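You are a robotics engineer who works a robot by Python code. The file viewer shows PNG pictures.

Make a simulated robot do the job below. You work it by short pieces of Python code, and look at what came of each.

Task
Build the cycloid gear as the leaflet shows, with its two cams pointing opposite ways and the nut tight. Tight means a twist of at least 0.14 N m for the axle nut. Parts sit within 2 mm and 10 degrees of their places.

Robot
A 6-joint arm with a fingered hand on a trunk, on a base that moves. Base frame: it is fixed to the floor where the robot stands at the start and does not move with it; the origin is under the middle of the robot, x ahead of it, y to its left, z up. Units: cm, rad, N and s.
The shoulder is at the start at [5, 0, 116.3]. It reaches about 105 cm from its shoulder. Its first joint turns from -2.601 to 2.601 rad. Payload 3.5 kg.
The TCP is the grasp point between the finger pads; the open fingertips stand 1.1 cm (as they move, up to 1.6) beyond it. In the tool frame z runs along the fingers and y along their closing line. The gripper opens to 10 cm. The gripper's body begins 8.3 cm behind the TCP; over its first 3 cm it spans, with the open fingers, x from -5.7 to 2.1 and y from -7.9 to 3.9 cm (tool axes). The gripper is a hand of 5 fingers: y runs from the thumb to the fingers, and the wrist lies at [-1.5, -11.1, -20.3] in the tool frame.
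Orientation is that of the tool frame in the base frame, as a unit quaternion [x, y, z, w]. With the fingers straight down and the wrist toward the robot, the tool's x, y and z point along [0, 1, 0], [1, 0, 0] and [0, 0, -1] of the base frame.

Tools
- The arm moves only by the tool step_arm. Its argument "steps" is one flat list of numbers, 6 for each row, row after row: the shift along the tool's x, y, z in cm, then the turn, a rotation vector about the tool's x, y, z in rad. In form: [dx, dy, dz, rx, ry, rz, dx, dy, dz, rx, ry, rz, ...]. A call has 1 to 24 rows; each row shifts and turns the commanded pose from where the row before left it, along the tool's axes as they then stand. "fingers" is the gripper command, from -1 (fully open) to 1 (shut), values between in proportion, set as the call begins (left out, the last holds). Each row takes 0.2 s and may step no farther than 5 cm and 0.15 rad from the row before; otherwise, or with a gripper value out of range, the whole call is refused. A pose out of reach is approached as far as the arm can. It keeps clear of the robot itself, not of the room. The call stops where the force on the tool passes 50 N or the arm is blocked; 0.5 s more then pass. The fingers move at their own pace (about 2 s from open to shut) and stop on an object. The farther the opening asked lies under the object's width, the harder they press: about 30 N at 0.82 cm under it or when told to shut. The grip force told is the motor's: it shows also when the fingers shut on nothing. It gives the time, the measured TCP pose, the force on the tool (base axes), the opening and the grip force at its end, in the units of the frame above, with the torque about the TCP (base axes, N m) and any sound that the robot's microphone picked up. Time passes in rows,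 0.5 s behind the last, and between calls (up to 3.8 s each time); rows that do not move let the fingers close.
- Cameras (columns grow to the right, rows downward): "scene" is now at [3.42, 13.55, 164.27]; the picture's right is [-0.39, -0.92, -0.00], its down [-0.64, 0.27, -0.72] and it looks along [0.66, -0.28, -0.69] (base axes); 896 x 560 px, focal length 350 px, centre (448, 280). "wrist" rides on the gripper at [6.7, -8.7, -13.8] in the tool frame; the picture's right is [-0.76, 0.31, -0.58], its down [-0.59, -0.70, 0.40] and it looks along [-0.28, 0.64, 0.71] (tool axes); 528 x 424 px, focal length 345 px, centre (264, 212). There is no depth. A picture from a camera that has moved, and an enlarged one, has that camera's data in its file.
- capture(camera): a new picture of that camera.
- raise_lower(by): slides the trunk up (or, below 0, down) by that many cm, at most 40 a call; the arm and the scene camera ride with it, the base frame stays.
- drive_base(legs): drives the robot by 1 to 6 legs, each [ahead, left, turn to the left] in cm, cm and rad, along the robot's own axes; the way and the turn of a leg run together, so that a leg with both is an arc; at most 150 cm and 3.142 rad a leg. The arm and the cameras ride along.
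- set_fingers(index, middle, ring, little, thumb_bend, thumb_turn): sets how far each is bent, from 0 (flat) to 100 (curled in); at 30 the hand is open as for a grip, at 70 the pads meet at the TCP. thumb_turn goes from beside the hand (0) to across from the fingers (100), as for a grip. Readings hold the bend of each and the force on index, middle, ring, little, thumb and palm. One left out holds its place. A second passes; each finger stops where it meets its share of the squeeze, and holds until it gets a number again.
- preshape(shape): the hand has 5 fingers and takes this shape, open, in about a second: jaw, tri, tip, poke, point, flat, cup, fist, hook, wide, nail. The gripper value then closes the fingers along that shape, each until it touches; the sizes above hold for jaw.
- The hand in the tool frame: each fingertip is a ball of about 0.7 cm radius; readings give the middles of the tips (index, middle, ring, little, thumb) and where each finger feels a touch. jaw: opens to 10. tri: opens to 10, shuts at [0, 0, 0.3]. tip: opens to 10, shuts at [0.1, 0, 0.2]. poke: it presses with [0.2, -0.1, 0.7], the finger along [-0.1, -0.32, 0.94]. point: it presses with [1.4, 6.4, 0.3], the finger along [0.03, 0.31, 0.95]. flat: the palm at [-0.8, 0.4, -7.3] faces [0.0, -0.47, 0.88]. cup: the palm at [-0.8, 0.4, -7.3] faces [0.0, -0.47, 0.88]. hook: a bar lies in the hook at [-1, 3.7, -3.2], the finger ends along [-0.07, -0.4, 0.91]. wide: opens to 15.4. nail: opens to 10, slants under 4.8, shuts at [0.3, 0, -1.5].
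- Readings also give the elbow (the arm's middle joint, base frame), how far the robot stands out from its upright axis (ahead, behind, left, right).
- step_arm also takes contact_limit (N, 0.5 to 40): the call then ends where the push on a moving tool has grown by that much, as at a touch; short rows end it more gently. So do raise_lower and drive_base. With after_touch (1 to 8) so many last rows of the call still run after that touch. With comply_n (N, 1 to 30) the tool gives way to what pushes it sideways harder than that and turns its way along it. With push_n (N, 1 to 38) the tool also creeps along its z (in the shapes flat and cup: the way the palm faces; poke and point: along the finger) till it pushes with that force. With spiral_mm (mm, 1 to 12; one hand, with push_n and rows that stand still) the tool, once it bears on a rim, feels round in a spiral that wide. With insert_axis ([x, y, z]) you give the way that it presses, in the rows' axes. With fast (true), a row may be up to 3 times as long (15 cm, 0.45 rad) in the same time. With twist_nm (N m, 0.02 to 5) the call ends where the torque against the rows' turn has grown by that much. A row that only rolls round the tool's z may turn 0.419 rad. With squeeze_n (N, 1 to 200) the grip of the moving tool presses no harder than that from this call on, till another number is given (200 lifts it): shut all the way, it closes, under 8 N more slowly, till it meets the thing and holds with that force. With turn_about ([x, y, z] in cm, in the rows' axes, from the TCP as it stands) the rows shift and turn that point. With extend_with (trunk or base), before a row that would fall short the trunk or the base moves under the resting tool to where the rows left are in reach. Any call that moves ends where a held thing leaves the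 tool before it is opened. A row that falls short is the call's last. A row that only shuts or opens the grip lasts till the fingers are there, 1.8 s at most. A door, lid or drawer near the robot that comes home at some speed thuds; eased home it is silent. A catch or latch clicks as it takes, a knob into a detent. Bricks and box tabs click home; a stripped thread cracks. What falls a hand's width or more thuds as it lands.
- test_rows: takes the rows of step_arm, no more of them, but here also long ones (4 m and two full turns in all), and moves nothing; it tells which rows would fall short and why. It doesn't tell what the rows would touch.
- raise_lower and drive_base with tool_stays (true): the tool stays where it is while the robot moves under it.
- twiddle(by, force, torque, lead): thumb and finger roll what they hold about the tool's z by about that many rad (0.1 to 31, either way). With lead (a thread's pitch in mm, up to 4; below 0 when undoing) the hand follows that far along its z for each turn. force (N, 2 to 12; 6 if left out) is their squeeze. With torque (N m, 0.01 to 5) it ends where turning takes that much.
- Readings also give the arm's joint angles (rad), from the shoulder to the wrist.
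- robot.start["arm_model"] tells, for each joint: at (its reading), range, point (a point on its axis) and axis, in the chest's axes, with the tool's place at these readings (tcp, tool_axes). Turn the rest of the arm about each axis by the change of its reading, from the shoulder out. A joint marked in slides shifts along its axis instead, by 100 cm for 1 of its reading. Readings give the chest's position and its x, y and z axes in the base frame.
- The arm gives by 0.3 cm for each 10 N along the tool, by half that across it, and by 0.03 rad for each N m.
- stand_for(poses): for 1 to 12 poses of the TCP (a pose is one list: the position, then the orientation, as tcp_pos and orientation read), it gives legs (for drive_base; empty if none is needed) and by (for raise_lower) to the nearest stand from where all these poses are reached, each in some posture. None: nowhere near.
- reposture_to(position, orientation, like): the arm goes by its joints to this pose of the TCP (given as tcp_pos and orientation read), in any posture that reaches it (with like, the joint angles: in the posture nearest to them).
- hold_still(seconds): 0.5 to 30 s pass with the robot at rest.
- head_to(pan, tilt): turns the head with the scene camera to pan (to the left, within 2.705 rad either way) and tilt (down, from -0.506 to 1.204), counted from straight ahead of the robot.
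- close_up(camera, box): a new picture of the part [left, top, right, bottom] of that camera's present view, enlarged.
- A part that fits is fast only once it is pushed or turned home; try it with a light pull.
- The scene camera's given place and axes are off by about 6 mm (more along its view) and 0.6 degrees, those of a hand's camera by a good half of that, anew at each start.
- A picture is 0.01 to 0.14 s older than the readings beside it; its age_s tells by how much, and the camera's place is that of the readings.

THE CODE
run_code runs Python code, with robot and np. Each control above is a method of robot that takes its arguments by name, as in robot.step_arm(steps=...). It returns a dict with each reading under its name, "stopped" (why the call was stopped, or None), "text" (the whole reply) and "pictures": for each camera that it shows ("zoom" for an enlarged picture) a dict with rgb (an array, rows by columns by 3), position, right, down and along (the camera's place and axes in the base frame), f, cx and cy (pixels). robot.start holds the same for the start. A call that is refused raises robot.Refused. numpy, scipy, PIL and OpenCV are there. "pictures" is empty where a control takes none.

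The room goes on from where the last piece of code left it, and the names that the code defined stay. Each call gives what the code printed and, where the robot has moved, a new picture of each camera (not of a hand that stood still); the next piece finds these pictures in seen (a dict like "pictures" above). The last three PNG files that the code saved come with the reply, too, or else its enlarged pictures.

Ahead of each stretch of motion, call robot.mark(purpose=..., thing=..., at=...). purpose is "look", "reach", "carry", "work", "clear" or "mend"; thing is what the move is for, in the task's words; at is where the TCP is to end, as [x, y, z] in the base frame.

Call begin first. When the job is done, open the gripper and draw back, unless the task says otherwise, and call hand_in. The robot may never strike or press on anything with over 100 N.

Request:
begin()

```text
The code runs in /workdir/runs/start0.
time_s: 0.0
tcp_pos: [25.0, -56.61, 102.9]
orientation: [0.706, 0.708, 0.0, 0.0]
wrist_force: [-0.1, -1.0, -0.5]
moment: [0.03, -0.04, 0.01]
opening: 10.0
finger_force: 0.0
shape: jaw
bend: [30.0, 30.0, 30.0, 30.0, 30.0, 98.0]
finger forces: [0.0, 0.0, 0.1, 0.0, 0.1, 0.0]
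fingertips: [[0.67, 5.5, -0.05], [-1.13, 5.72, 0.4], [-2.84, 5.67, 0.0], [-4.33, 5.37, -2.1], [0.03, -5.81, 0.33]]
joint angles: [1.421, 1.689, 0.0, 0.112, 0.637, -1.576, -1.379]
elbow: [12.26, -48.44, 122.11]
trunk travel left (down, up): [-65.8, 5.2]
robot x, y, heading: [-0.06, -0.12, -0.001]
stands out: [32.0, 31.0, 31.0, 63.0]
chest position: [-0.04, -0.13, 116.19]
chest axes: [[1.0, 0.0, 0.0003], [0.0, 1.0, 0.0007], [-0.0003, -0.0007, 1.0]]
head pan, tilt: [-0.396, 0.766]
at 0 s; pictures: scene, wrist
```

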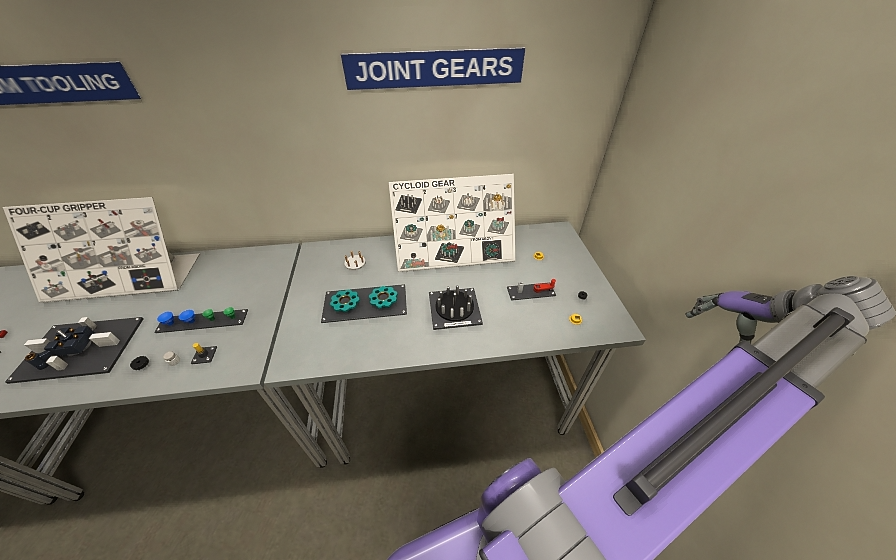

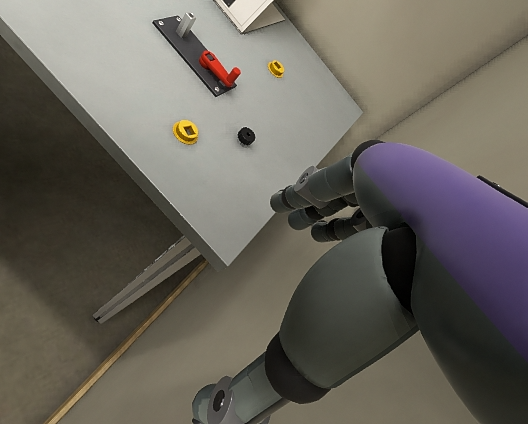

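```python
from PIL import Image
import os
def save(p,name):
    Image.fromarray(p['rgb']).save(name)
r=robot.close_up(camera='scene',box=[380,168,525,278])
p=r['pictures']['zoom']; print(p['rgb'].shape, {k:v for k,v in p.items() if k!='rgb'}); save(p,'leaf.png')
r=robot.close_up(camera='scene',box=[310,240,460,340]); save(r['pictures']['zoom'],'l.png')
r=robot.close_up(camera='scene',box=[460,240,610,340]); save(r['pictures']['zoom'],'r.png')
print(robot.start.keys()); print(robot.start['arm_model'])
```

```text
(560, 896, 3) {'position': array([  3.42,  13.55, 164.27]), 'right': array([-3.851e-01, -9.229e-01, -8.000e-04]), 'down': array([-0.6401,  0.2678, -0.7201]), 'along': array([ 0.6648, -0.2768, -0.6939]), 'f': 1780.9, 'cx': 425.1, 'cy': 570.2, 'age_s': 0.086}
dict_keys(['stopped', 'text', 'time_s', 'tcp_pos', 'orientation', 'wrist_force', 'moment', 'opening', 'finger_force', 'shape', 'bend', 'finger forces', 'fingertips', 'joint angles', 'elbow', 'trunk travel left (down, up)', 'robot x, y, heading', 'stands out', 'chest position', 'chest axes', 'head pan, tilt', 'pictures', 'arm_model'])
{'at': [1.42052, 1.69018, 0.0, 0.1124, 0.63687, -1.57656, -1.37933], 'range': [[-2.56563, 2.56563], [0.66323, 2.40855], [0.0, 0.0], [0.0, 0.33161], [-2.86234, 2.86234], [-2.00713, 2.00713], [-3.00197, 3.00197]], 'point': [[5.03, 0.07, -12.97], [5.04, 0.08, 0.03], [10.39, -35.25, 4.34], [12.36, -48.24, 5.92], [12.36, -48.24, 5.92], [13.85, -58.06, 7.12], [17.76, -58.06, 1.93]], 'axis': [[-0.0003, -0.0007, -1.0], [-0.9887, -0.1498, 0.0004], [0.0, 0.0, 0.0], [0.1488, -0.9816, 0.1197], [0.1488, -0.9816, 0.1197], [-0.7845, -0.1908, -0.5901], [0.6012, -0.0005, -0.7991]], 'slides': [False, False, False, True, False, False, False], 'tcp': [24.95, -56.57, -13.18], 'tool_axes': [[-0.0002,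 1.0, -0.0008], [1.0, 0.0002, -0.0008], [-0.0008, -0.0008, -1.0]]}
at 0 s; pictures: leaf.png, l.png, r.png
```

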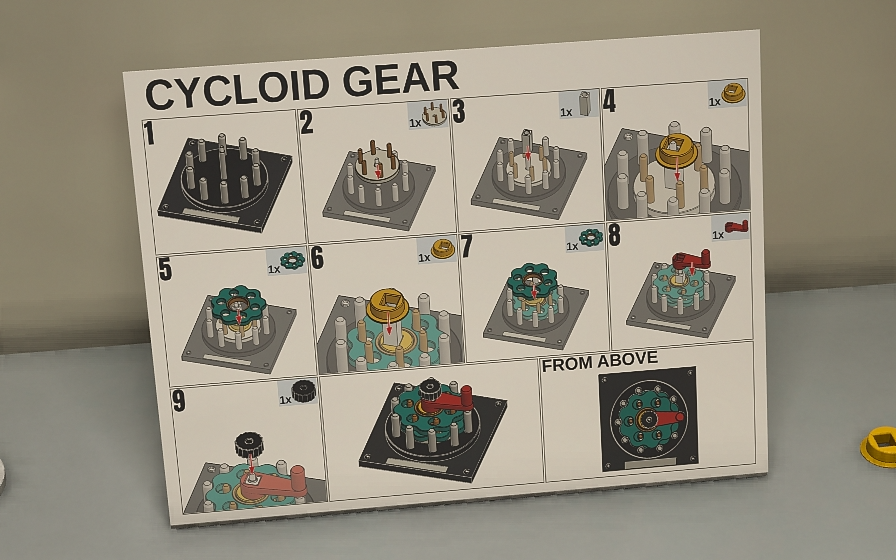

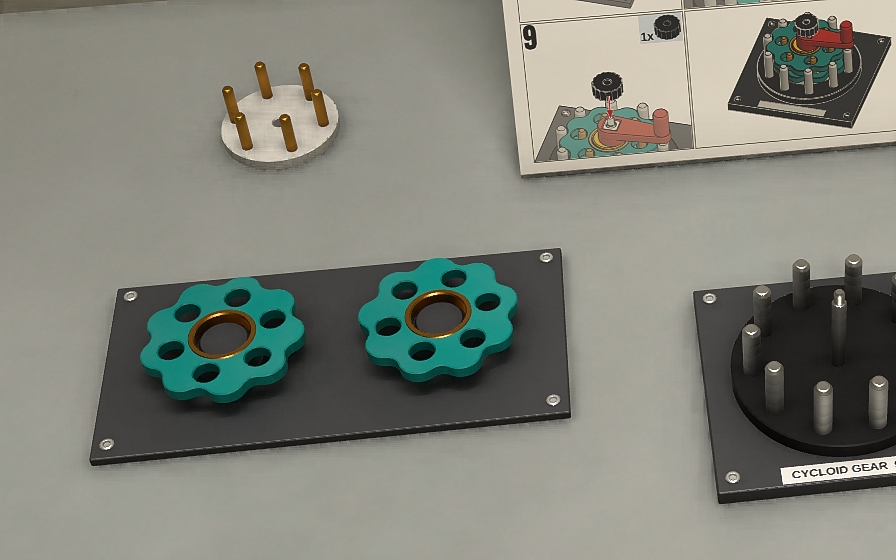

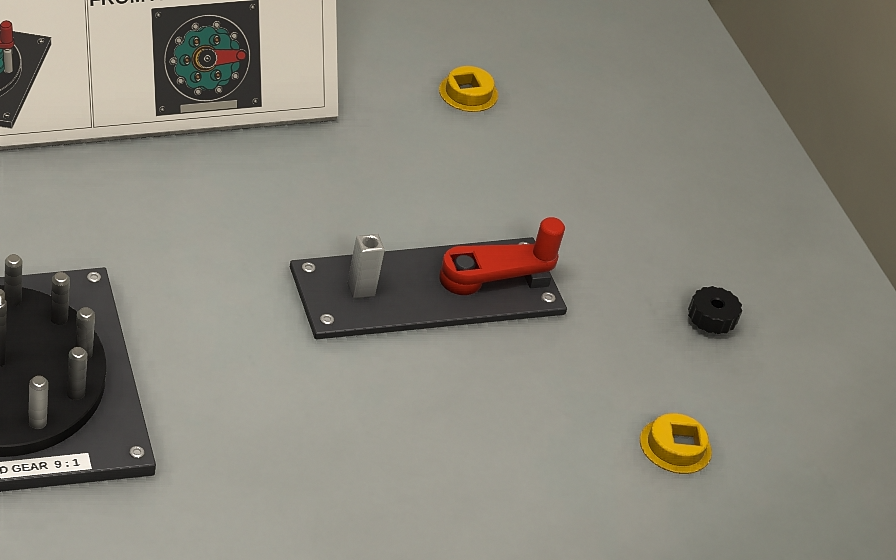

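```python
def cu(box,name,cam='scene'):
    r=robot.close_up(camera=cam,box=box); p=r['pictures']['zoom']; save(p,name); return p
cu([388,185,460,230],'a.png'); cu([445,180,517,225],'b.png'); cu([392,210,464,255],'c.png')
```

```text
at 0 s; pictures: a.png, b.png, c.png
```

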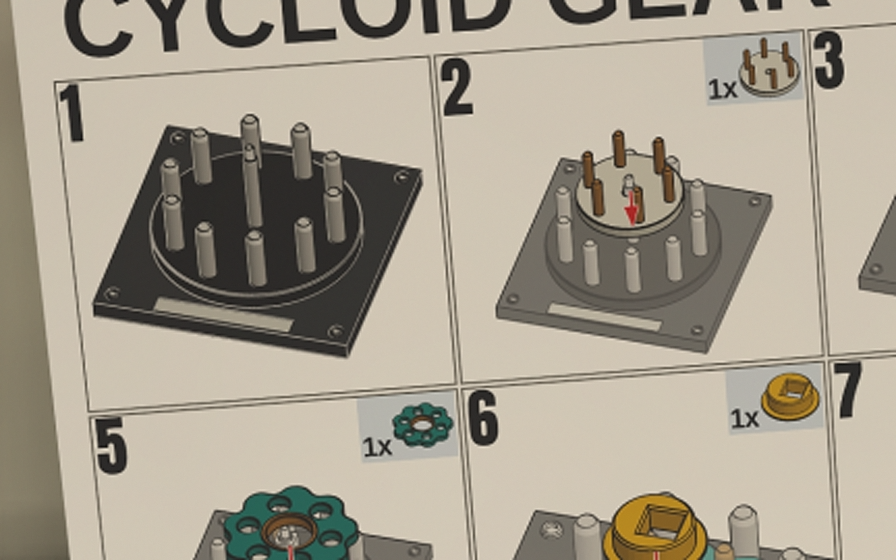

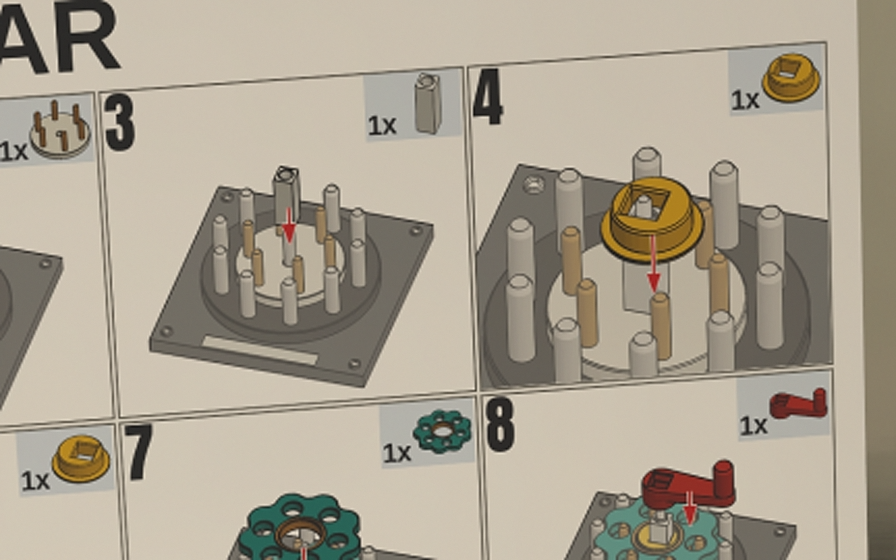

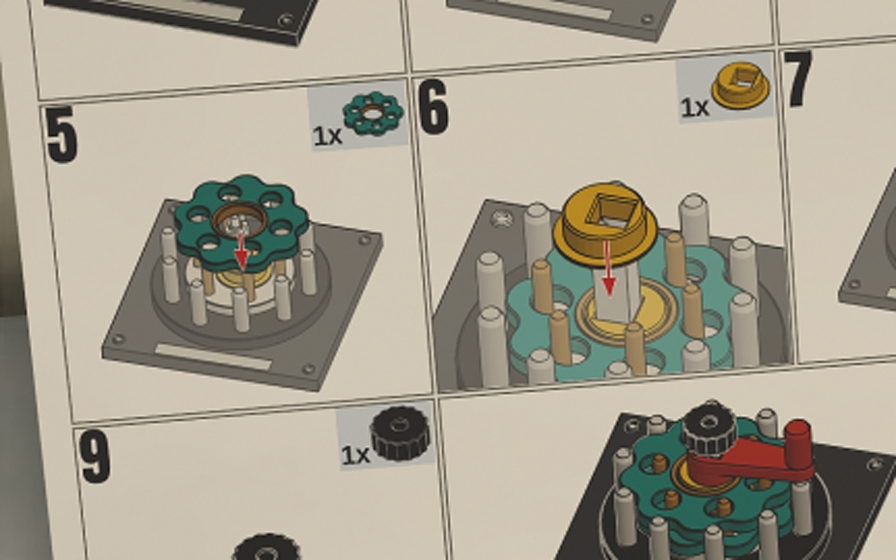

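```python
cu([448,208,520,253],'a.png'); cu([425,230,520,275],'b.png'); cu([415,280,500,335],'c.png')
```

```text
at 0 s; pictures: a.png, b.png, c.png
```

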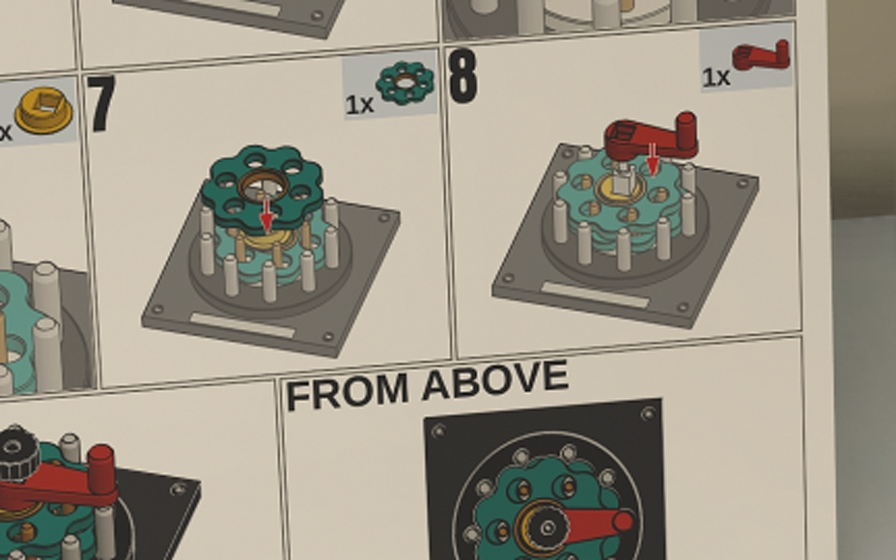

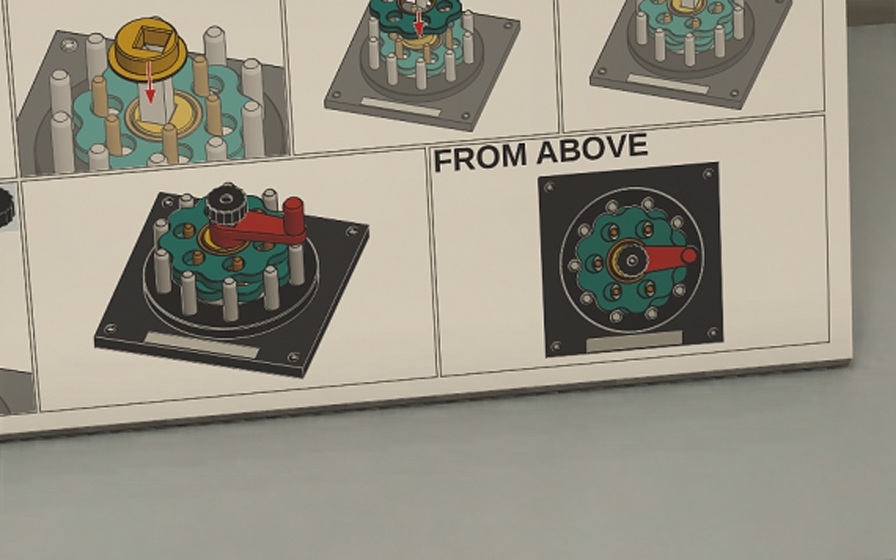

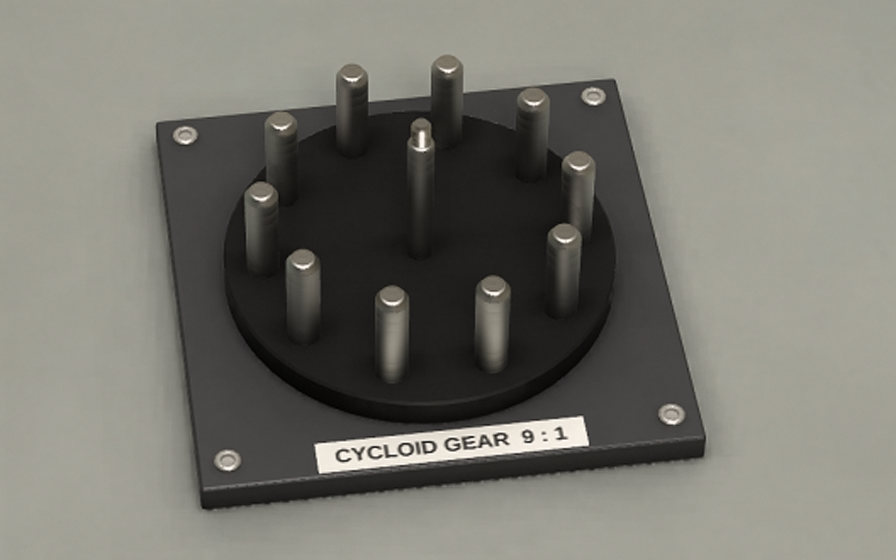

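```python
S0=robot.start['pictures']['scene']; W0=robot.start['pictures']['wrist']
print({k:v for k,v in W0.items() if k!='rgb'})
pw1=cu([140,0,260,100],'a.png','wrist'); pw2=cu([160,50,300,160],'b.png','wrist')
print({k:v for k,v in pw1.items() if k!='rgb'},pw1['rgb'].shape)
print({k:v for k,v in pw2.items() if k!='rgb'})
ps=cu([500,245,596,330],'c.png')
print({k:v for k,v in ps.items() if k!='rgb'},ps['rgb'].shape)
import time
```

```text
{'position': array([ 16.28, -49.95, 116.77]), 'right': array([ 0.3069, -0.7562,  0.5779]), 'down': array([-0.7036, -0.5892, -0.3973]), 'along': array([ 0.6409, -0.2848, -0.7128]), 'f': 345.0, 'cx': 264.0, 'cy': 212.0, 'age_s': 0.092}
{'position': array([ 16.28, -49.95, 116.77]), 'right': array([ 0.3069, -0.7562,  0.5779]), 'down': array([-0.7036, -0.5892, -0.3973]), 'along': array([ 0.6409, -0.2848, -0.7128]), 'f': 1462.8, 'cx': 535.4, 'cy': 898.9, 'age_s': 0.092} (424, 528, 3)
{'position': array([ 16.28, -49.95, 116.77]), 'right': array([ 0.3069, -0.7562,  0.5779]), 'down': array([-0.7036, -0.5892, -0.3973]), 'along': array([ 0.6409, -0.2848, -0.7128]), 'f': 1301.1, 'cx': 392.2, 'cy': 615.5, 'age_s': 0.092}
{'position': array([  3.42,  13.55, 164.27]), 'right': array([-3.851e-01, -9.229e-01, -8.000e-04]), 'down': array([-0.6401,  0.2678, -0.7201]), 'along': array([ 0.6648, -0.2768, -0.6939]), 'f': 2304.7, 'cx': -210.8, 'cy': 230.6, 'age_s': 0.086} (560, 896, 3)
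at 0 s; pictures: a.png, b.png, c.png
```

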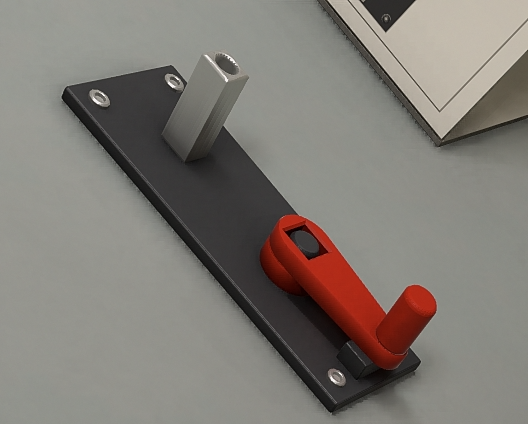

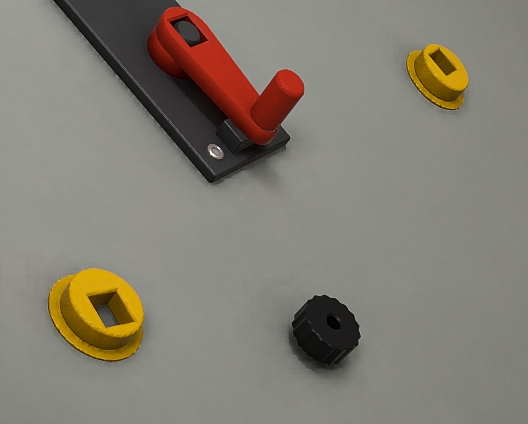

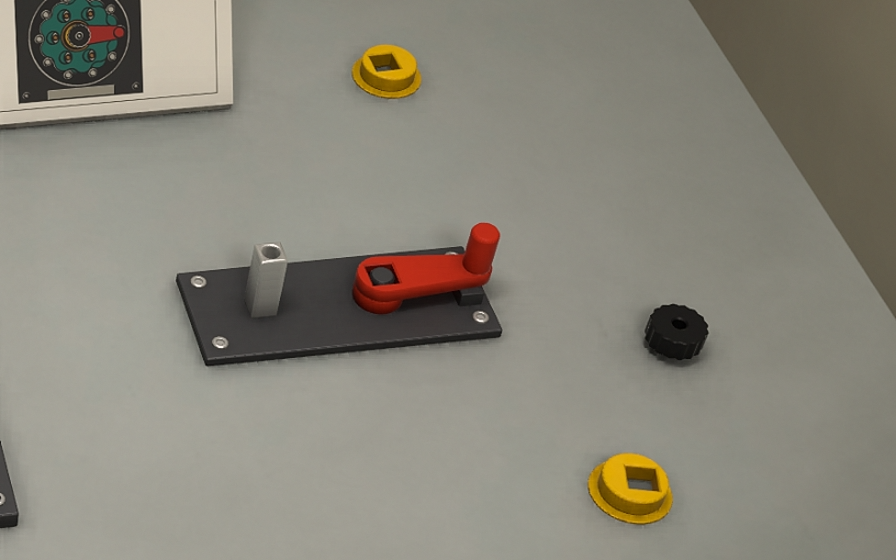

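```python
def ray(p,u,v):
    d=np.array(p['along'])+np.array(p['right'])*(u-p['cx'])/p['f']+np.array(p['down'])*(v-p['cy'])/p['f']
    return np.array(p['position'],float),d/np.linalg.norm(d)
def tri(*obs):
    A=np.zeros((3,3));b=np.zeros(3);rs=[]
    for p,u,v in obs:
        o,d=ray(p,u,v);M=np.eye(3)-np.outer(d,d);A+=M;b+=M@o;rs.append((o,M))
    X=np.linalg.solve(A,b);return X,[float(np.linalg.norm(M@(X-o))) for o,M in rs]
def onz(p,u,v,z):
    o,d=ray(p,u,v);return o+d*(z-o[2])/d[2]
def proj(p,X):
    X=np.asarray(X,float)-np.array(p['position']);w=X@np.array(p['along'])
    return np.stack([p['cx']+p['f']*(X@np.array(p['right']))/w,p['cy']+p['f']*(X@np.array(p['down']))/w],-1)
np.set_printoptions(precision=3,suppress=True,linewidth=160)
for n,a,b in [('scr FL',(pw1,99,98),(ps,220,342)),('scr BL',(pw1,174,81),(ps,198,281)),('scr FR',(pw1,337,377),(ps,481,317)),('shaft top',(pw1,227,64),(ps,271,251)),('crank knob',(pw1,421,299),(ps,485,232)),('nut hole',(pw2,334,321),(ps,680,323)),('camA hole',(pw2,111,308),(ps,641,479)),('camB hole',(pw2,442,61),(ps,383,62))]:
    print(n,*tri(a,b))
```

```text
scr FL [ 67.046 -35.904  81.035] [0.4722963106912754, 0.4722963106913002]
scr BL [ 71.119 -36.977  81.073] [0.4985839087380926, 0.4985839087380889]
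scr FR [ 63.363 -48.588  81.313] [0.4381803648807558, 0.43818036488077394]
shaft top [ 68.43  -38.969  84.882] [0.5000748460407418, 0.500074846040747]
crank knob [ 65.44  -49.307  84.996] [0.4977147741399458, 0.4977147741399557]
nut hole [ 58.398 -56.396  82.533] [0.43093010375034596, 0.4309301037503331]
camA hole [ 51.613 -49.208  81.701] [0.3041604347522022, 0.30416043475221355]
camB hole [ 81.574 -54.533  81.659] [0.6302540750140829, 0.6302540750141182]
at 0 s; pictures: none, as the robot has not moved
```

```python
zt=80.4
for n,u,v,z in [('tab FL',265,384,zt),('tab FR',645,342,zt),('tab BR',572,222,zt),('tab BL',300,243,zt),('base',455,305,zt+1),('pinplate',355,261,zt+.5),('disc1',344.5,299.5,zt+2),('disc2',383.5,296,zt+2),('leafBL',398,271,zt),('leafBR',516,262,zt),('shaft',520,292,zt+.6),('crank',537.5,287,zt+2),('nut',583,295,zt+1),('camA',576,319,zt+.5),('camB',538.5,255.5,zt+.5),('wallfloor',605,457,0),('wallfloor2',572,385,0)]:
    print(n,onz(S0,u,v,z))
print(robot.start['text'])
im=Image.fromarray(S0['rgb']).resize((1792,1120),Image.LANCZOS); im.save('a.png')
```

```text
tab FL [65.886 39.946 80.4  ]
tab FR [ 37.547 -62.883  80.4  ]
tab BR [ 95.992 -81.056  80.4  ]
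tab BL [125.062  25.145  80.4  ]
base [ 71.388 -17.149  81.4  ]
pinplate [105.561   7.694  80.9  ]
disc1 [86.323 14.8   82.4  ]
disc2 [83.019  2.917 82.4  ]
leafBL [94.874 -5.301 80.4  ]
leafBR [ 82.934 -46.447  80.4  ]
shaft [ 68.711 -39.461  81.   ]
crank [ 67.373 -45.101  82.4  ]
nut [ 59.277 -57.48   81.4  ]
camA [ 52.132 -49.386  80.9  ]
camB [ 82.429 -55.658  80.9  ]
wallfloor [ 29.499 -72.65    0.   ]
wallfloor2 [ 64.078 -80.928   0.   ]
time_s: 0.0
tcp_pos: [25.0, -56.61, 102.9]
orientation: [0.706, 0.708, 0.0, 0.0]
wrist_force: [-0.1, -1.0, -0.5]
moment: [0.03, -0.04, 0.01]
opening: 10.0
finger_force: 0.0
shape: jaw
bend: [30.0, 30.0, 30.0, 30.0, 30.0, 98.0]
finger forces: [0.0, 0.0, 0.1, 0.0, 0.1, 0.0]
fingertips: [[0.67, 5.5, -0.05], [-1.13, 5.72, 0.4], [-2.84, 5.67, 0.0], [-4.33, 5.37, -2.1], [0.03, -5.81, 0.33]]
joint angles: [1.421, 1.689, 0.0, 0.112, 0.637, -1.576, -1.379]
elbow: [12.26, -48.44, 122.11]
trunk travel left (down, up): [-65.8, 5.2]
robot x, y, heading: [-0.06, -0.12, -0.001]
stands out: [32.0, 31.0, 31.0, 63.0]
chest position: [-0.04, -0.13, 116.19]
chest axes: [[1.0, 0.0, 0.0003], [0.0, 1.0, 0.0007], [-0.0003, -0.0007, 1.0]]
head pan, tilt: [-0.396, 0.766]
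at 0 s; pictures: a.png
```

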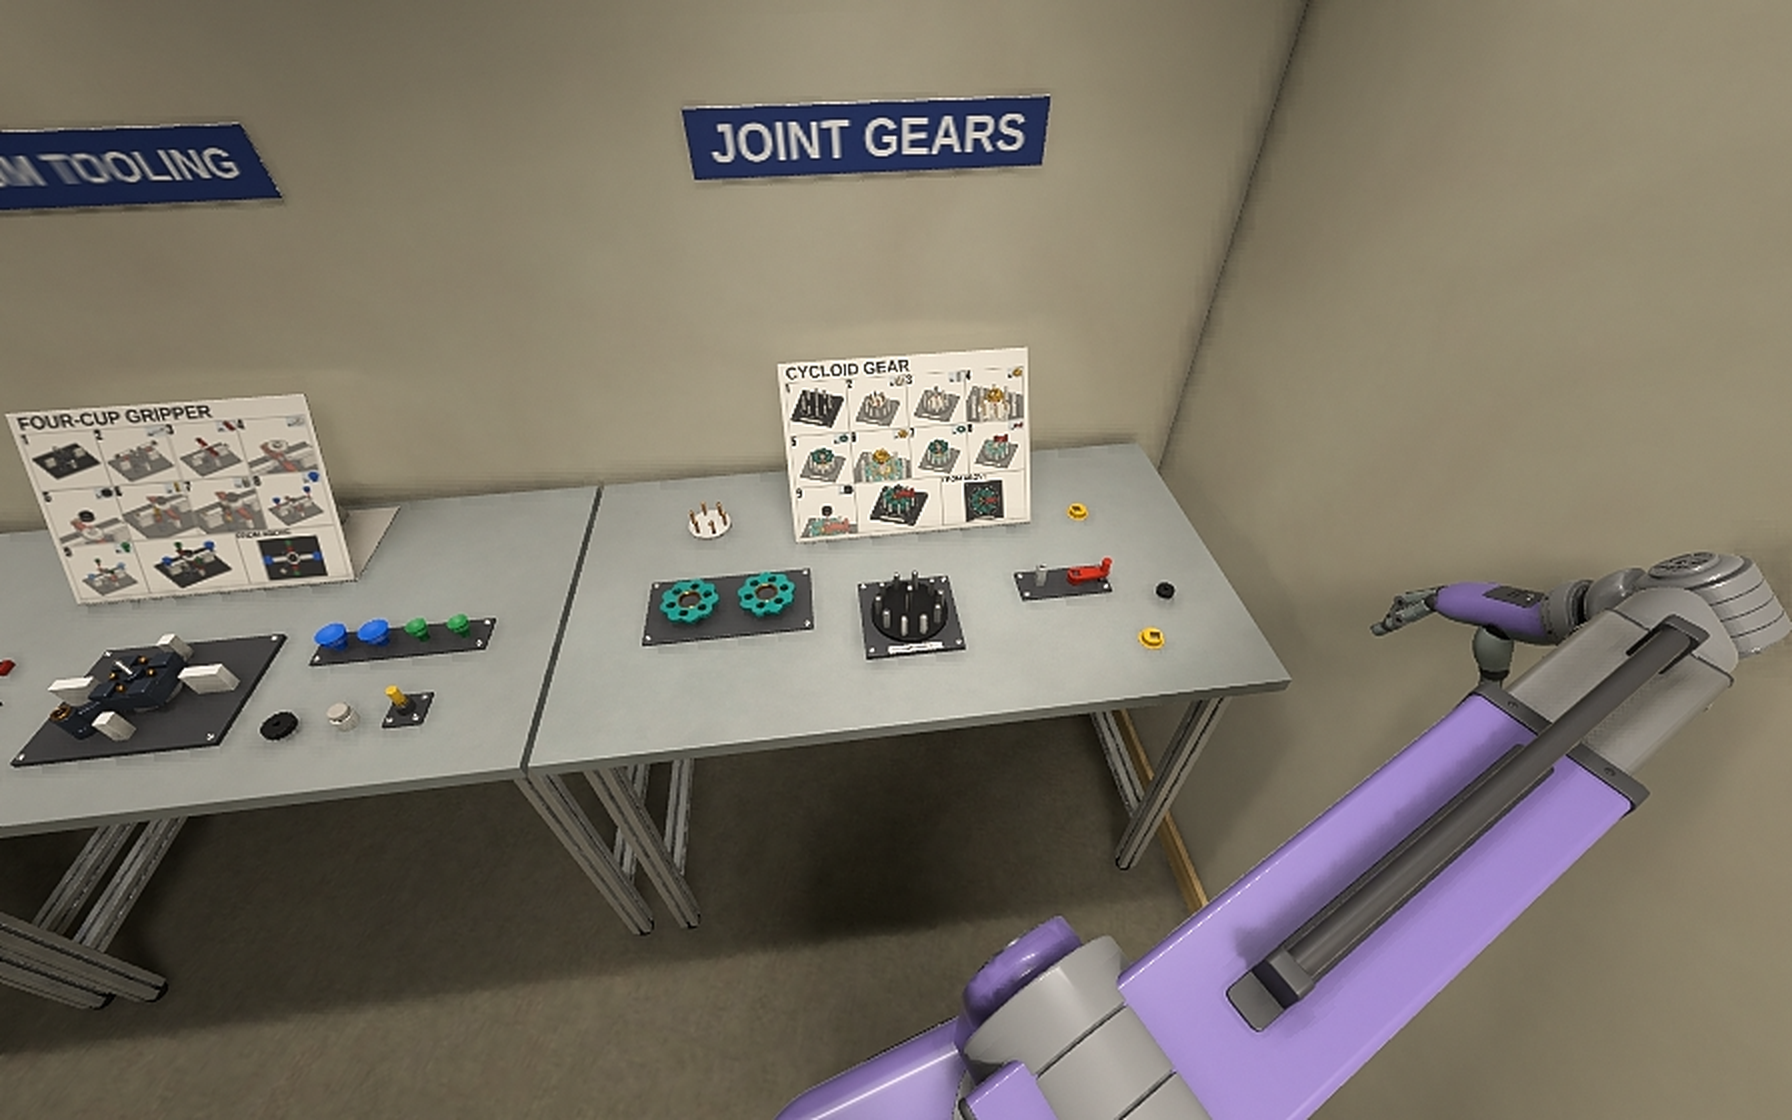

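```python
pb=cu([415,280,500,335],'c.png')
print({k:v for k,v in pb.items() if k!='rgb'})
tops=[(352,72),(447,63),(533,96),(579,160),(564,233),(493,285),(392,295),(302,259),(260,191),(281,120)]
bots={'f1':(392,375),'f2':(491,365),'f3':(303,337)}
for z in [84,84.5,85]:
    P=np.array([onz(pb,u,v,z) for u,v in tops]); c=P.mean(0); print(z,c,np.linalg.norm(P-c,axis=1).round(2),np.degrees(np.arctan2(*(P-c).T[[1,0]])).round(1))
scr=[(184,135),(593,96),(671,414),(227,460)]
for z in [81,81.2]:
    P=np.array([onz(pb,u,v,z) for u,v in scr]); print(z,P,P.mean(0),np.linalg.norm(P-np.roll(P,1,0),axis=1), np.degrees(np.arctan2(*(P-np.roll(P,1,0)).T[[1,0]])))
pp=cu([335,245,375,275],'a.png'); pd=cu([322,278,406,322],'b.png')
print({k:v for k,v in pp.items() if k!='rgb'});print({k:v for k,v in pd.items() if k!='rgb'})
```

```text
{'position': array([  3.42,  13.55, 164.27]), 'right': array([-0.385, -0.923, -0.001]), 'down': array([-0.64 ,  0.268, -0.72 ]), 'along': array([ 0.665, -0.277, -0.694]), 'f': 3561.8, 'cx': 351.3, 'cy': 0.0, 'age_s': 0.086}
84 [ 72.291 -17.427  84.   ] [4.98 5.   4.99 4.98 4.96 4.98 4.99 5.   4.98 4.95] [   2.4  -33.3  -69.  -105.1 -141.6 -177.5  146.8  111.    74.9   38.5]
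84.5 [ 71.862 -17.234  84.5  ] [4.95 4.97 4.95 4.95 4.93 4.95 4.95 4.97 4.95 4.92] [   2.4  -33.3  -69.  -105.1 -141.6 -177.5  146.8  111.    74.9   38.5]
85 [ 71.433 -17.041  85.   ] [4.92 4.94 4.92 4.92 4.9  4.92 4.92 4.94 4.92 4.89] [   2.4  -33.3  -69.  -105.1 -141.6 -177.5  146.8  111.    74.9   38.5]
81 [[ 79.47  -12.234  81.   ]
 [ 75.957 -25.228  81.   ]
 [ 62.936 -21.626  81.   ]
 [ 66.446  -8.674  81.   ]] [ 71.202 -16.94   81.   ] [13.502 13.461 13.51  13.419] [ -15.288 -105.128  164.533   74.839]
81.2 [[ 79.287 -12.172  81.2  ]
 [ 75.783 -25.135  81.2  ]
 [ 62.793 -21.541  81.2  ]
 [ 66.294  -8.62   81.2  ]] [ 71.04  -16.867  81.2  ] [13.47  13.429 13.477 13.387] [ -15.288 -105.128  164.533   74.839]
{'position': array([  3.42,  13.55, 164.27]), 'right': array([-0.385, -0.923, -0.001]), 'down': array([-0.64 ,  0.268, -0.72 ]), 'along': array([ 0.665, -0.277, -0.694]), 'f': 5597.1, 'cx': 1936.0, 'cy': 600.0, 'age_s': 0.086}
{'position': array([  3.42,  13.55, 164.27]), 'right': array([-0.385, -0.923, -0.001]), 'down': array([-0.64 ,  0.268, -0.72 ]), 'along': array([ 0.665, -0.277, -0.694]), 'f': 3731.4, 'cx': 1344.0, 'cy': 66.7, 'age_s': 0.086}
at 0 s; pictures: c.png, a.png, b.png
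```

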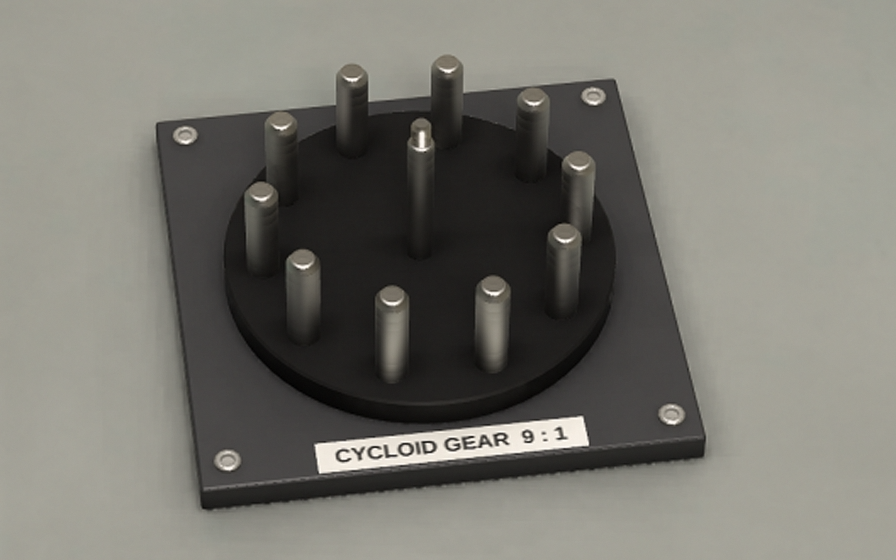

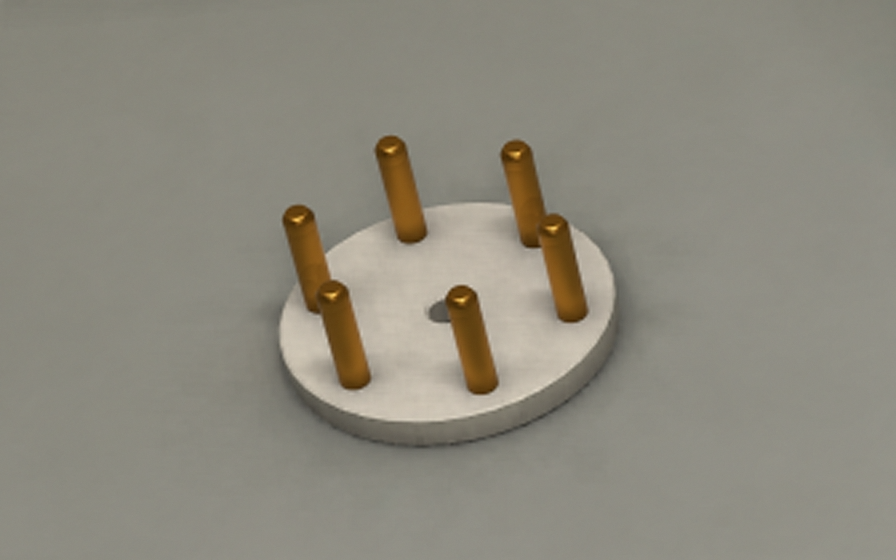

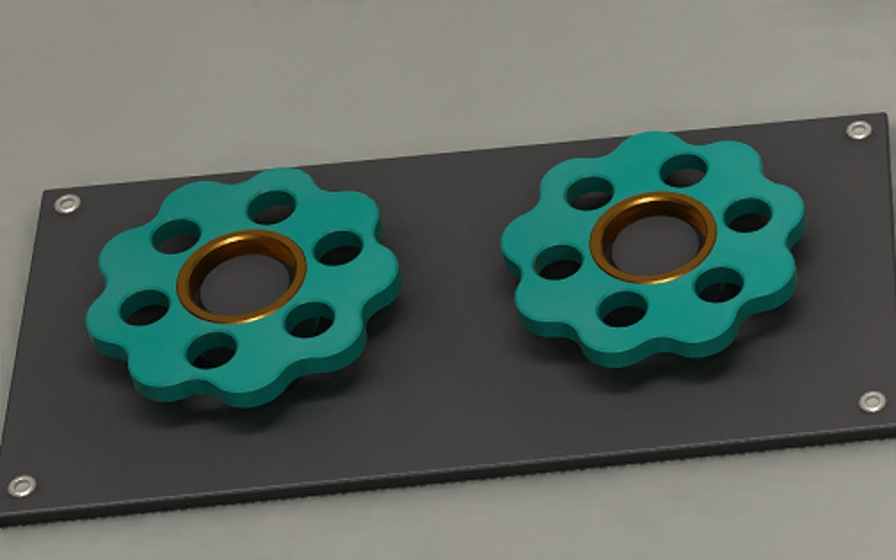

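```python
zt=80.0
def circ(P):
    A=np.c_[2*P[:,:2],np.ones(len(P))];s=np.linalg.lstsq(A,(P[:,:2]**2).sum(1),rcond=None)[0];return s[:2],np.sqrt(s[2]+s[:2]@s[:2])
rim=[(280,335),(300,385),(360,416),(420,421),(500,408),(570,370),(610,315),(613,275),(580,227),(480,203)]
P=np.array([onz(pp,u,v,zt+.7) for u,v in rim]); c,r=circ(P); print('rim',c,r)
pt=[(390,145),(515,149),(553,222),(461,294),(332,289),(298,214)]
for z in [83.5,83.8,84]:
    P=np.array([onz(pp,u,v,z) for u,v in pt]); cc=P.mean(0); print(z,cc,np.linalg.norm(P-cc,axis=1),np.degrees(np.arctan2(*(P-cc).T[[1,0]])).round(1))
print('pin dia',31*np.linalg.norm(cc-pp['position'])/pp['f'], 'depth',(cc-pp['position'])@pp['along'])
for name,hs,lob in [('dL',[(271,207),(338,247),(309,320),(211,351),(144,307),(175,236)],[(290,169),(370,192),(401,262),(357,342),(250,393),(143,381),(87,325),(107,238),(195,183)]),('dR',[(683,170),(748,215),(718,285),(622,309),(558,262),(590,192)],[(655,131),(748,144),(803,203),(789,283),(708,341),(600,352),(518,310),(503,232),(558,163)])]:
    for z in [83]:
        P=np.array([onz(pd,u,v,z) for u,v in hs]); cc=P.mean(0); print(name,z,cc,np.linalg.norm(P-cc,axis=1),np.degrees(np.arctan2(*(P-cc).T[[1,0]])).round(1))
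        P=np.array([onz(pd,u,v,z) for u,v in lob]); print(np.linalg.norm(P-cc,axis=1),np.degrees(np.arctan2(*(P-cc).T[[1,0]])).round(1))
print(np.linalg.norm(onz(pd,723,217,83)-onz(pd,773,213,83)), np.linalg.norm(onz(pd,590,243,83)-onz(pd,717,232,83)), np.linalg.norm(onz(pd,602,242,83)-onz(pd,705,233,83)))
cu([560,305,592,332],'a.png');cu([525,245,553,266],'b.png');cu([505,272,565,305],'c.png')
```

```text
rim [105.334   7.791] 3.781944852202107
83.5 [105.227   7.794  83.5  ] [2.887 2.895 2.893 2.902 2.896 2.88 ] [   4.1  -55.5 -115.4 -176.1  124.2   64.4]
83.8 [104.848   7.816  83.8  ] [2.876 2.884 2.882 2.892 2.885 2.869] [   4.1  -55.5 -115.4 -176.1  124.2   64.4]
84 [104.596   7.83   84.   ] [2.869 2.877 2.875 2.884 2.878 2.862] [   4.1  -55.5 -115.4 -176.1  124.2   64.4]
pin dia 0.716013486472676 depth 124.544700357869
dL 83 [85.591 14.767 83.   ] [2.906 2.898 2.898 2.931 2.875 2.897] [ -28.1  -87.5 -148.7  152.1   91.7   31.7]
[4.532 4.724 4.66  4.684 4.693 4.53  4.54  4.661 4.507] [ -29.3  -64.5 -105.  -145.9  172.3  131.4   92.1   47.2    7.3]
dR 83 [82.435  3.078 83.   ] [2.909 2.892 2.89  2.916 2.878 2.908] [ -33.1  -93.3 -154.   146.7   87.1   25.8]
[4.581 4.637 4.574 4.639 4.652 4.651 4.618 4.553 4.597] [ -15.7  -53.5  -94.  -135.9 -175.2  145.6  106.3   64.1   23.9]
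1.4978062920164952 3.7737226722537502 3.0605362453185343
at 0 s; pictures: a.png, b.png, c.png
```

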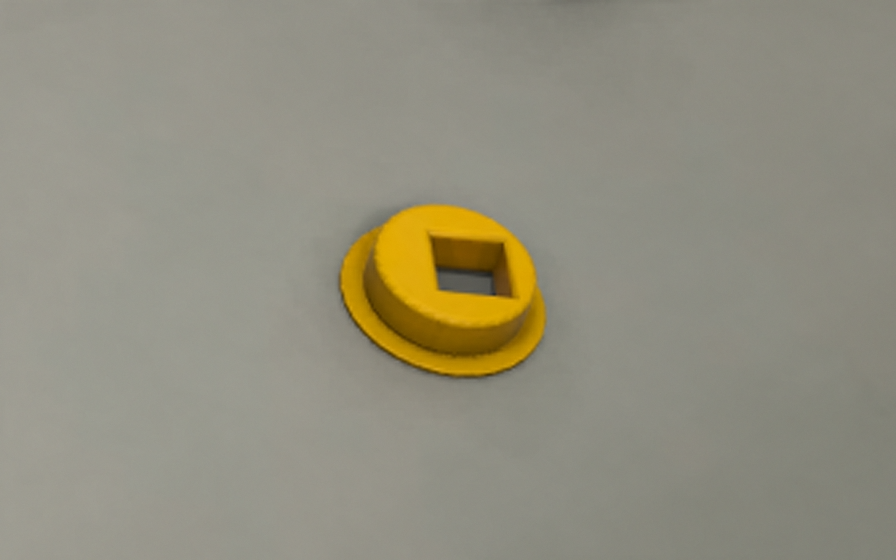

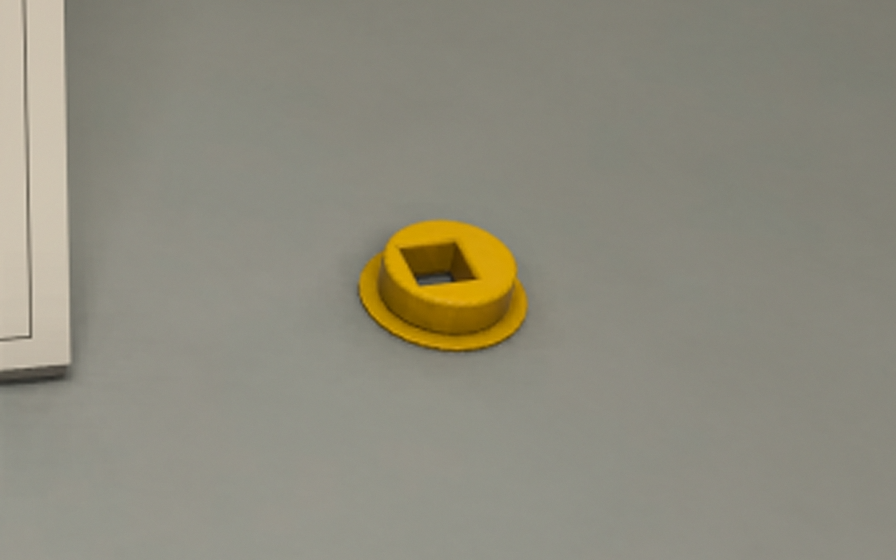

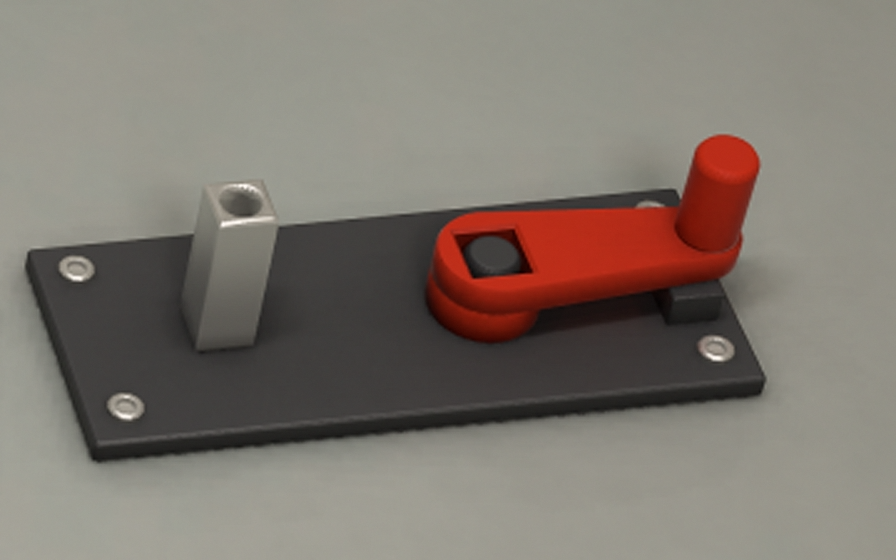

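```python
ph=cu([675,270,815,358],'a.png'); ph2=cu([255,130,405,250],'b.png','wrist'); ph3=cu([170,210,430,424],'c.png','wrist')
import inspect
print([m for m in dir(robot) if not m.startswith('_')])
```

```text
['Refused', 'start']
at 0 s; pictures: a.png, b.png, c.png
```

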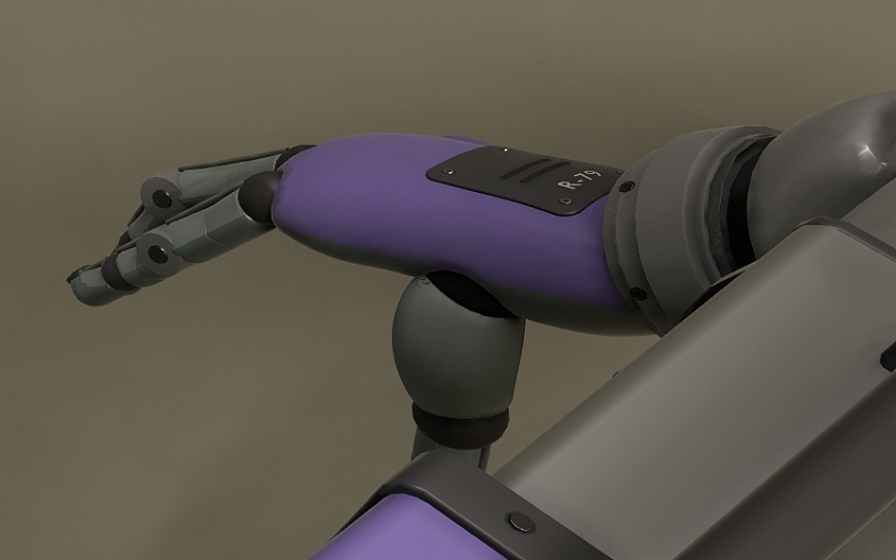

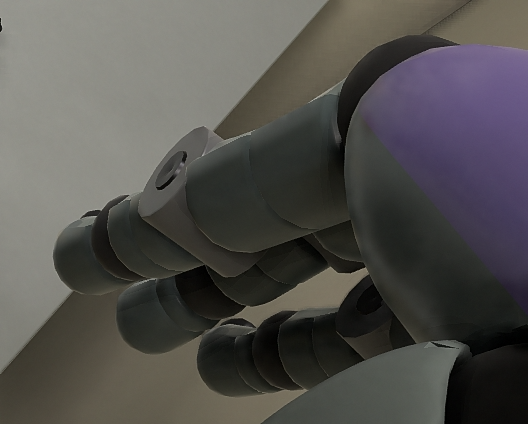

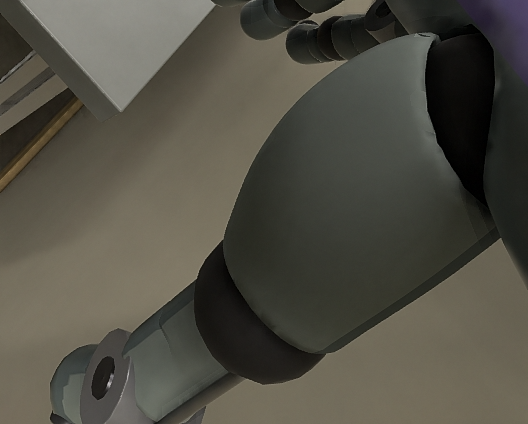

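```python
from scipy.spatial.transform import Rotation as Rot
from scipy.interpolate import CubicSpline, PchipInterpolator
from scipy.optimize import least_squares
import cv2, pickle
AX=np.array([71.2,-16.95]); TH=np.radians(-105.2)
def T2B(X,Y,z): return np.array([AX[0]+X*np.cos(TH)-Y*np.sin(TH),AX[1]+X*np.sin(TH)+Y*np.cos(TH),z])
def B2T(p):
    d=np.asarray(p)[...,:2]-AX; return np.stack([d[...,0]*np.cos(TH)+d[...,1]*np.sin(TH),-d[...,0]*np.sin(TH)+d[...,1]*np.cos(TH),np.asarray(p)[...,2]],-1)
def Rpsi(psi):
    a=TH+np.radians(psi); y=np.array([np.cos(a),np.sin(a),0]); z=np.array([0,0,-1.]); return np.stack([np.cross(y,z),y,z],1)
def psi_of(R): return (np.degrees(np.arctan2(R[1,1],R[0,1])-TH)+90)%360-90
LAST=robot.start; LOG=[]
def pose(r=None):
    r=r or LAST; return np.array(r['tcp_pos'],float),Rot.from_quat(r['orientation']).as_matrix()
def show(r,full=False):
    p,R=pose(r)
    print('t',r['time_s'],'stop:',r['stopped'],'tcp',p,'T',B2T(p),'psi %.2f'%psi_of(R),'z-axis',R[:,2],'F',r['wrist_force'],'M',r['moment'],'open',r['opening'],'grip',r['finger_force'])
    if full: print(r['text'])
def do(name,full=False,**k):
    global LAST
    r=getattr(robot,name)(**k); LAST=r; LOG.append((name,k,{a:b for a,b in r.items() if a!='pictures'})); show(r,full); return r
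def rows_of(poses,p0,R0):
    out=[]
    for p,R in poses:
        out+=list(R0.T@(p-p0))+list(Rot.from_matrix(R0.T@R).as_rotvec()); p0,R0=p,R
    return [float(x) for x in out]
def path(way,vmax=4.5,wmax=0.13,start=None,ease=2.5,nmin=1):
    p0,R0=start or pose()
    P=np.array([p0]+[w[0] for w in way]); V=np.array([np.zeros(3)]+[Rot.from_matrix(w[1]@R0.T).as_rotvec() for w in way])
    d=np.maximum(np.linalg.norm(np.diff(P,axis=0),axis=1)/vmax,np.linalg.norm(np.diff(V,axis=0),axis=1)/wmax)+1e-6
    s=np.r_[0,np.cumsum(d)]; f=PchipInterpolator(s,np.c_[P,V]); ss=np.linspace(0,s[-1],600); Q=f(ss)
    dd=np.maximum(np.linalg.norm(np.diff(Q[:,:3],axis=0),axis=1)/vmax,np.linalg.norm(np.diff(Q[:,3:],axis=0),axis=1)/wmax)+1e-9
    L=np.r_[0,np.cumsum(dd)]; n=max(nmin,int(np.ceil(L[-1])))
    while True:
        w=np.minimum(1,np.minimum(np.arange(n)+1,n-np.arange(n))/ease)
        if w.sum()>=L[-1]: break
        n+=1
    u=np.cumsum(w)/w.sum()*L[-1]; Q=f(np.interp(u,L,ss))
    poses=[(q[:3],Rot.from_rotvec(q[3:]).as_matrix()@R0) for q in Q]
    return rows_of(poses,p0,R0),poses
def wrist_dist(p,R,sh): return np.linalg.norm(p+R@np.array([-1.5,-11.1,-20.3])-sh)
shA=np.array([16.3,-0.1,116.2])
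for n,p,ps_ in [('plate',np.array([105.3,7.8,83]),109.3),('asm',T2B(0,0,84),120),('asm hi',T2B(0,0,92),120)]:
    print(n,B2T(p),wrist_dist(p,Rpsi(ps_),shA))
print(robot.start['tcp_pos'],robot.start['orientation'],psi_of(pose()[1]),B2T(pose()[0]+[11.3,0,0]),B2T(shA))
print(robot.stand_for(poses=[list(p)+list(Rot.from_matrix(Rpsi(a)).as_quat()) for p,a in [(np.array([105.3,7.8,83]),109.3),(T2B(0,0,84),120),(T2B(0,0,92),120)]]))
```

```text
plate [-32.825  26.418  83.   ] 79.29342816639559
asm [-0.  0. 84.] 50.72629420462014
asm hi [-0.  0. 92.] 49.4647038173047
[25.0, -56.61, 102.9] [0.706, 0.708, 0.0, 0.0] 105.36208130496294 [ 47.423 -23.281 102.9  ] [ -1.866 -57.397 116.2  ]
{'stopped': None, 'text': 'legs: [[30.0, 22.5, 0.0]]\nby: 0.0', 'legs': [[30.0, 22.5, 0.0]], 'by': 0.0, 'pictures': {}}
at 0 s; pictures: scene, wrist
```

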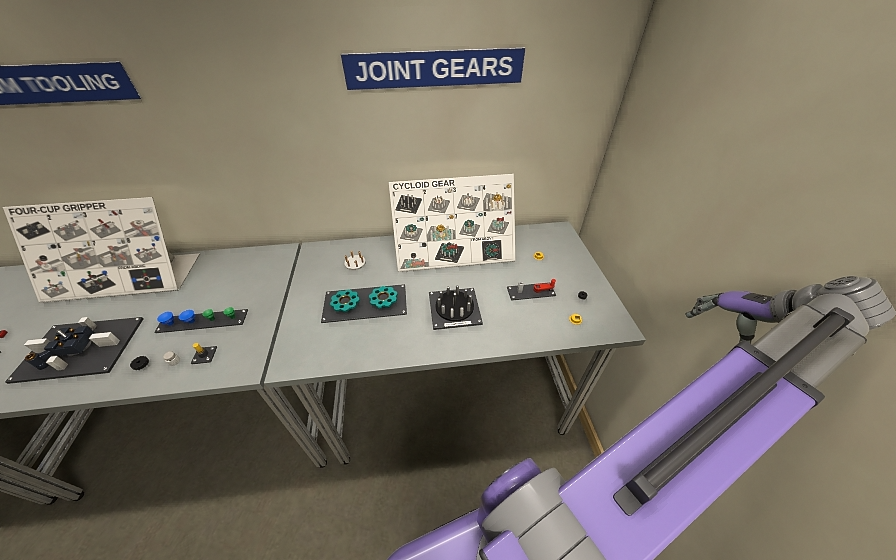

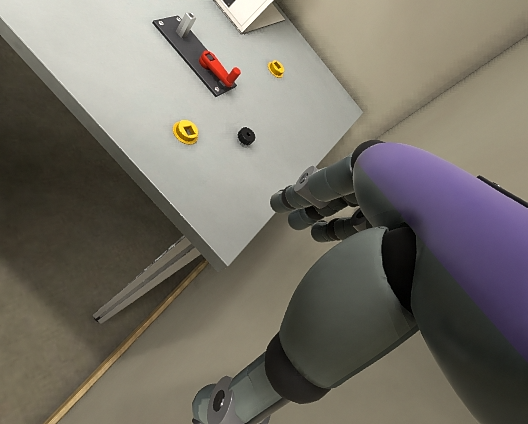

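```python
def test(way,shift=np.zeros(3),start=None):
    p0,R0=start or pose()
    r=robot.test_rows(steps=rows_of([(p-shift,R) for p,R in way],p0,R0)); return r['text']
for sh in [(11.3,0,0),(14,5,0),(16,10,0)]:
    sh=np.array(sh,float)
    way=[(T2B(25,-8,100),Rpsi(105)),(T2B(0,0,92),Rpsi(120)),(T2B(0,0,84),Rpsi(120)),(T2B(-25,5,95),Rpsi(110)),(np.array([105.3,7.8,92]),Rpsi(109.3)),(np.array([105.3,7.8,82.5]),Rpsi(109.3))]
    print(sh,B2T(np.array([5,0,0])+sh),[round(wrist_dist(p,R,np.array([5,-.1,116.2])+sh),1) for p,R in way]); print(test(way,sh))
```

```text
[11.3  0.   0. ] [ -1.963 -57.424   0.   ] [np.float64(50.2), np.float64(49.5), np.float64(50.7), np.float64(55.5), np.float64(78.3), np.float64(79.4)]
every row is in reach
fingertips at the last pose, as now bent (base frame): [[99.5, 8.6, 82.6], [99.8, 6.9, 82.2], [100.0, 5.2, 82.6], [99.7, 3.7, 84.7], [88.3, 7.2, 82.3]]
[14.  5.  0.] [ -7.496 -56.129   0.   ] [np.float64(52.8), np.float64(49.5), np.float64(50.8), np.float64(52.7), np.float64(75.4), np.float64(76.5)]
every row is in reach
fingertips at the last pose, as now bent (base frame): [[96.8, 3.6, 82.6], [97.1, 1.9, 82.2], [97.2, 0.2, 82.6], [97.0, -1.3, 84.7], [85.6, 2.2, 82.3]]
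[16. 10.  0.] [-12.845 -55.51    0.   ] [np.float64(56.3), np.float64(50.7), np.float64(52.0), np.float64(51.1), np.float64(73.6), np.float64(74.7)]
every row is in reach
fingertips at the last pose, as now bent (base frame): [[94.8, -1.4, 82.6], [95.1, -3.1, 82.2], [95.2, -4.8, 82.6], [94.9, -6.3, 84.7], [83.6, -2.8, 82.3]]
at 0 s; pictures: scene, wrist
```

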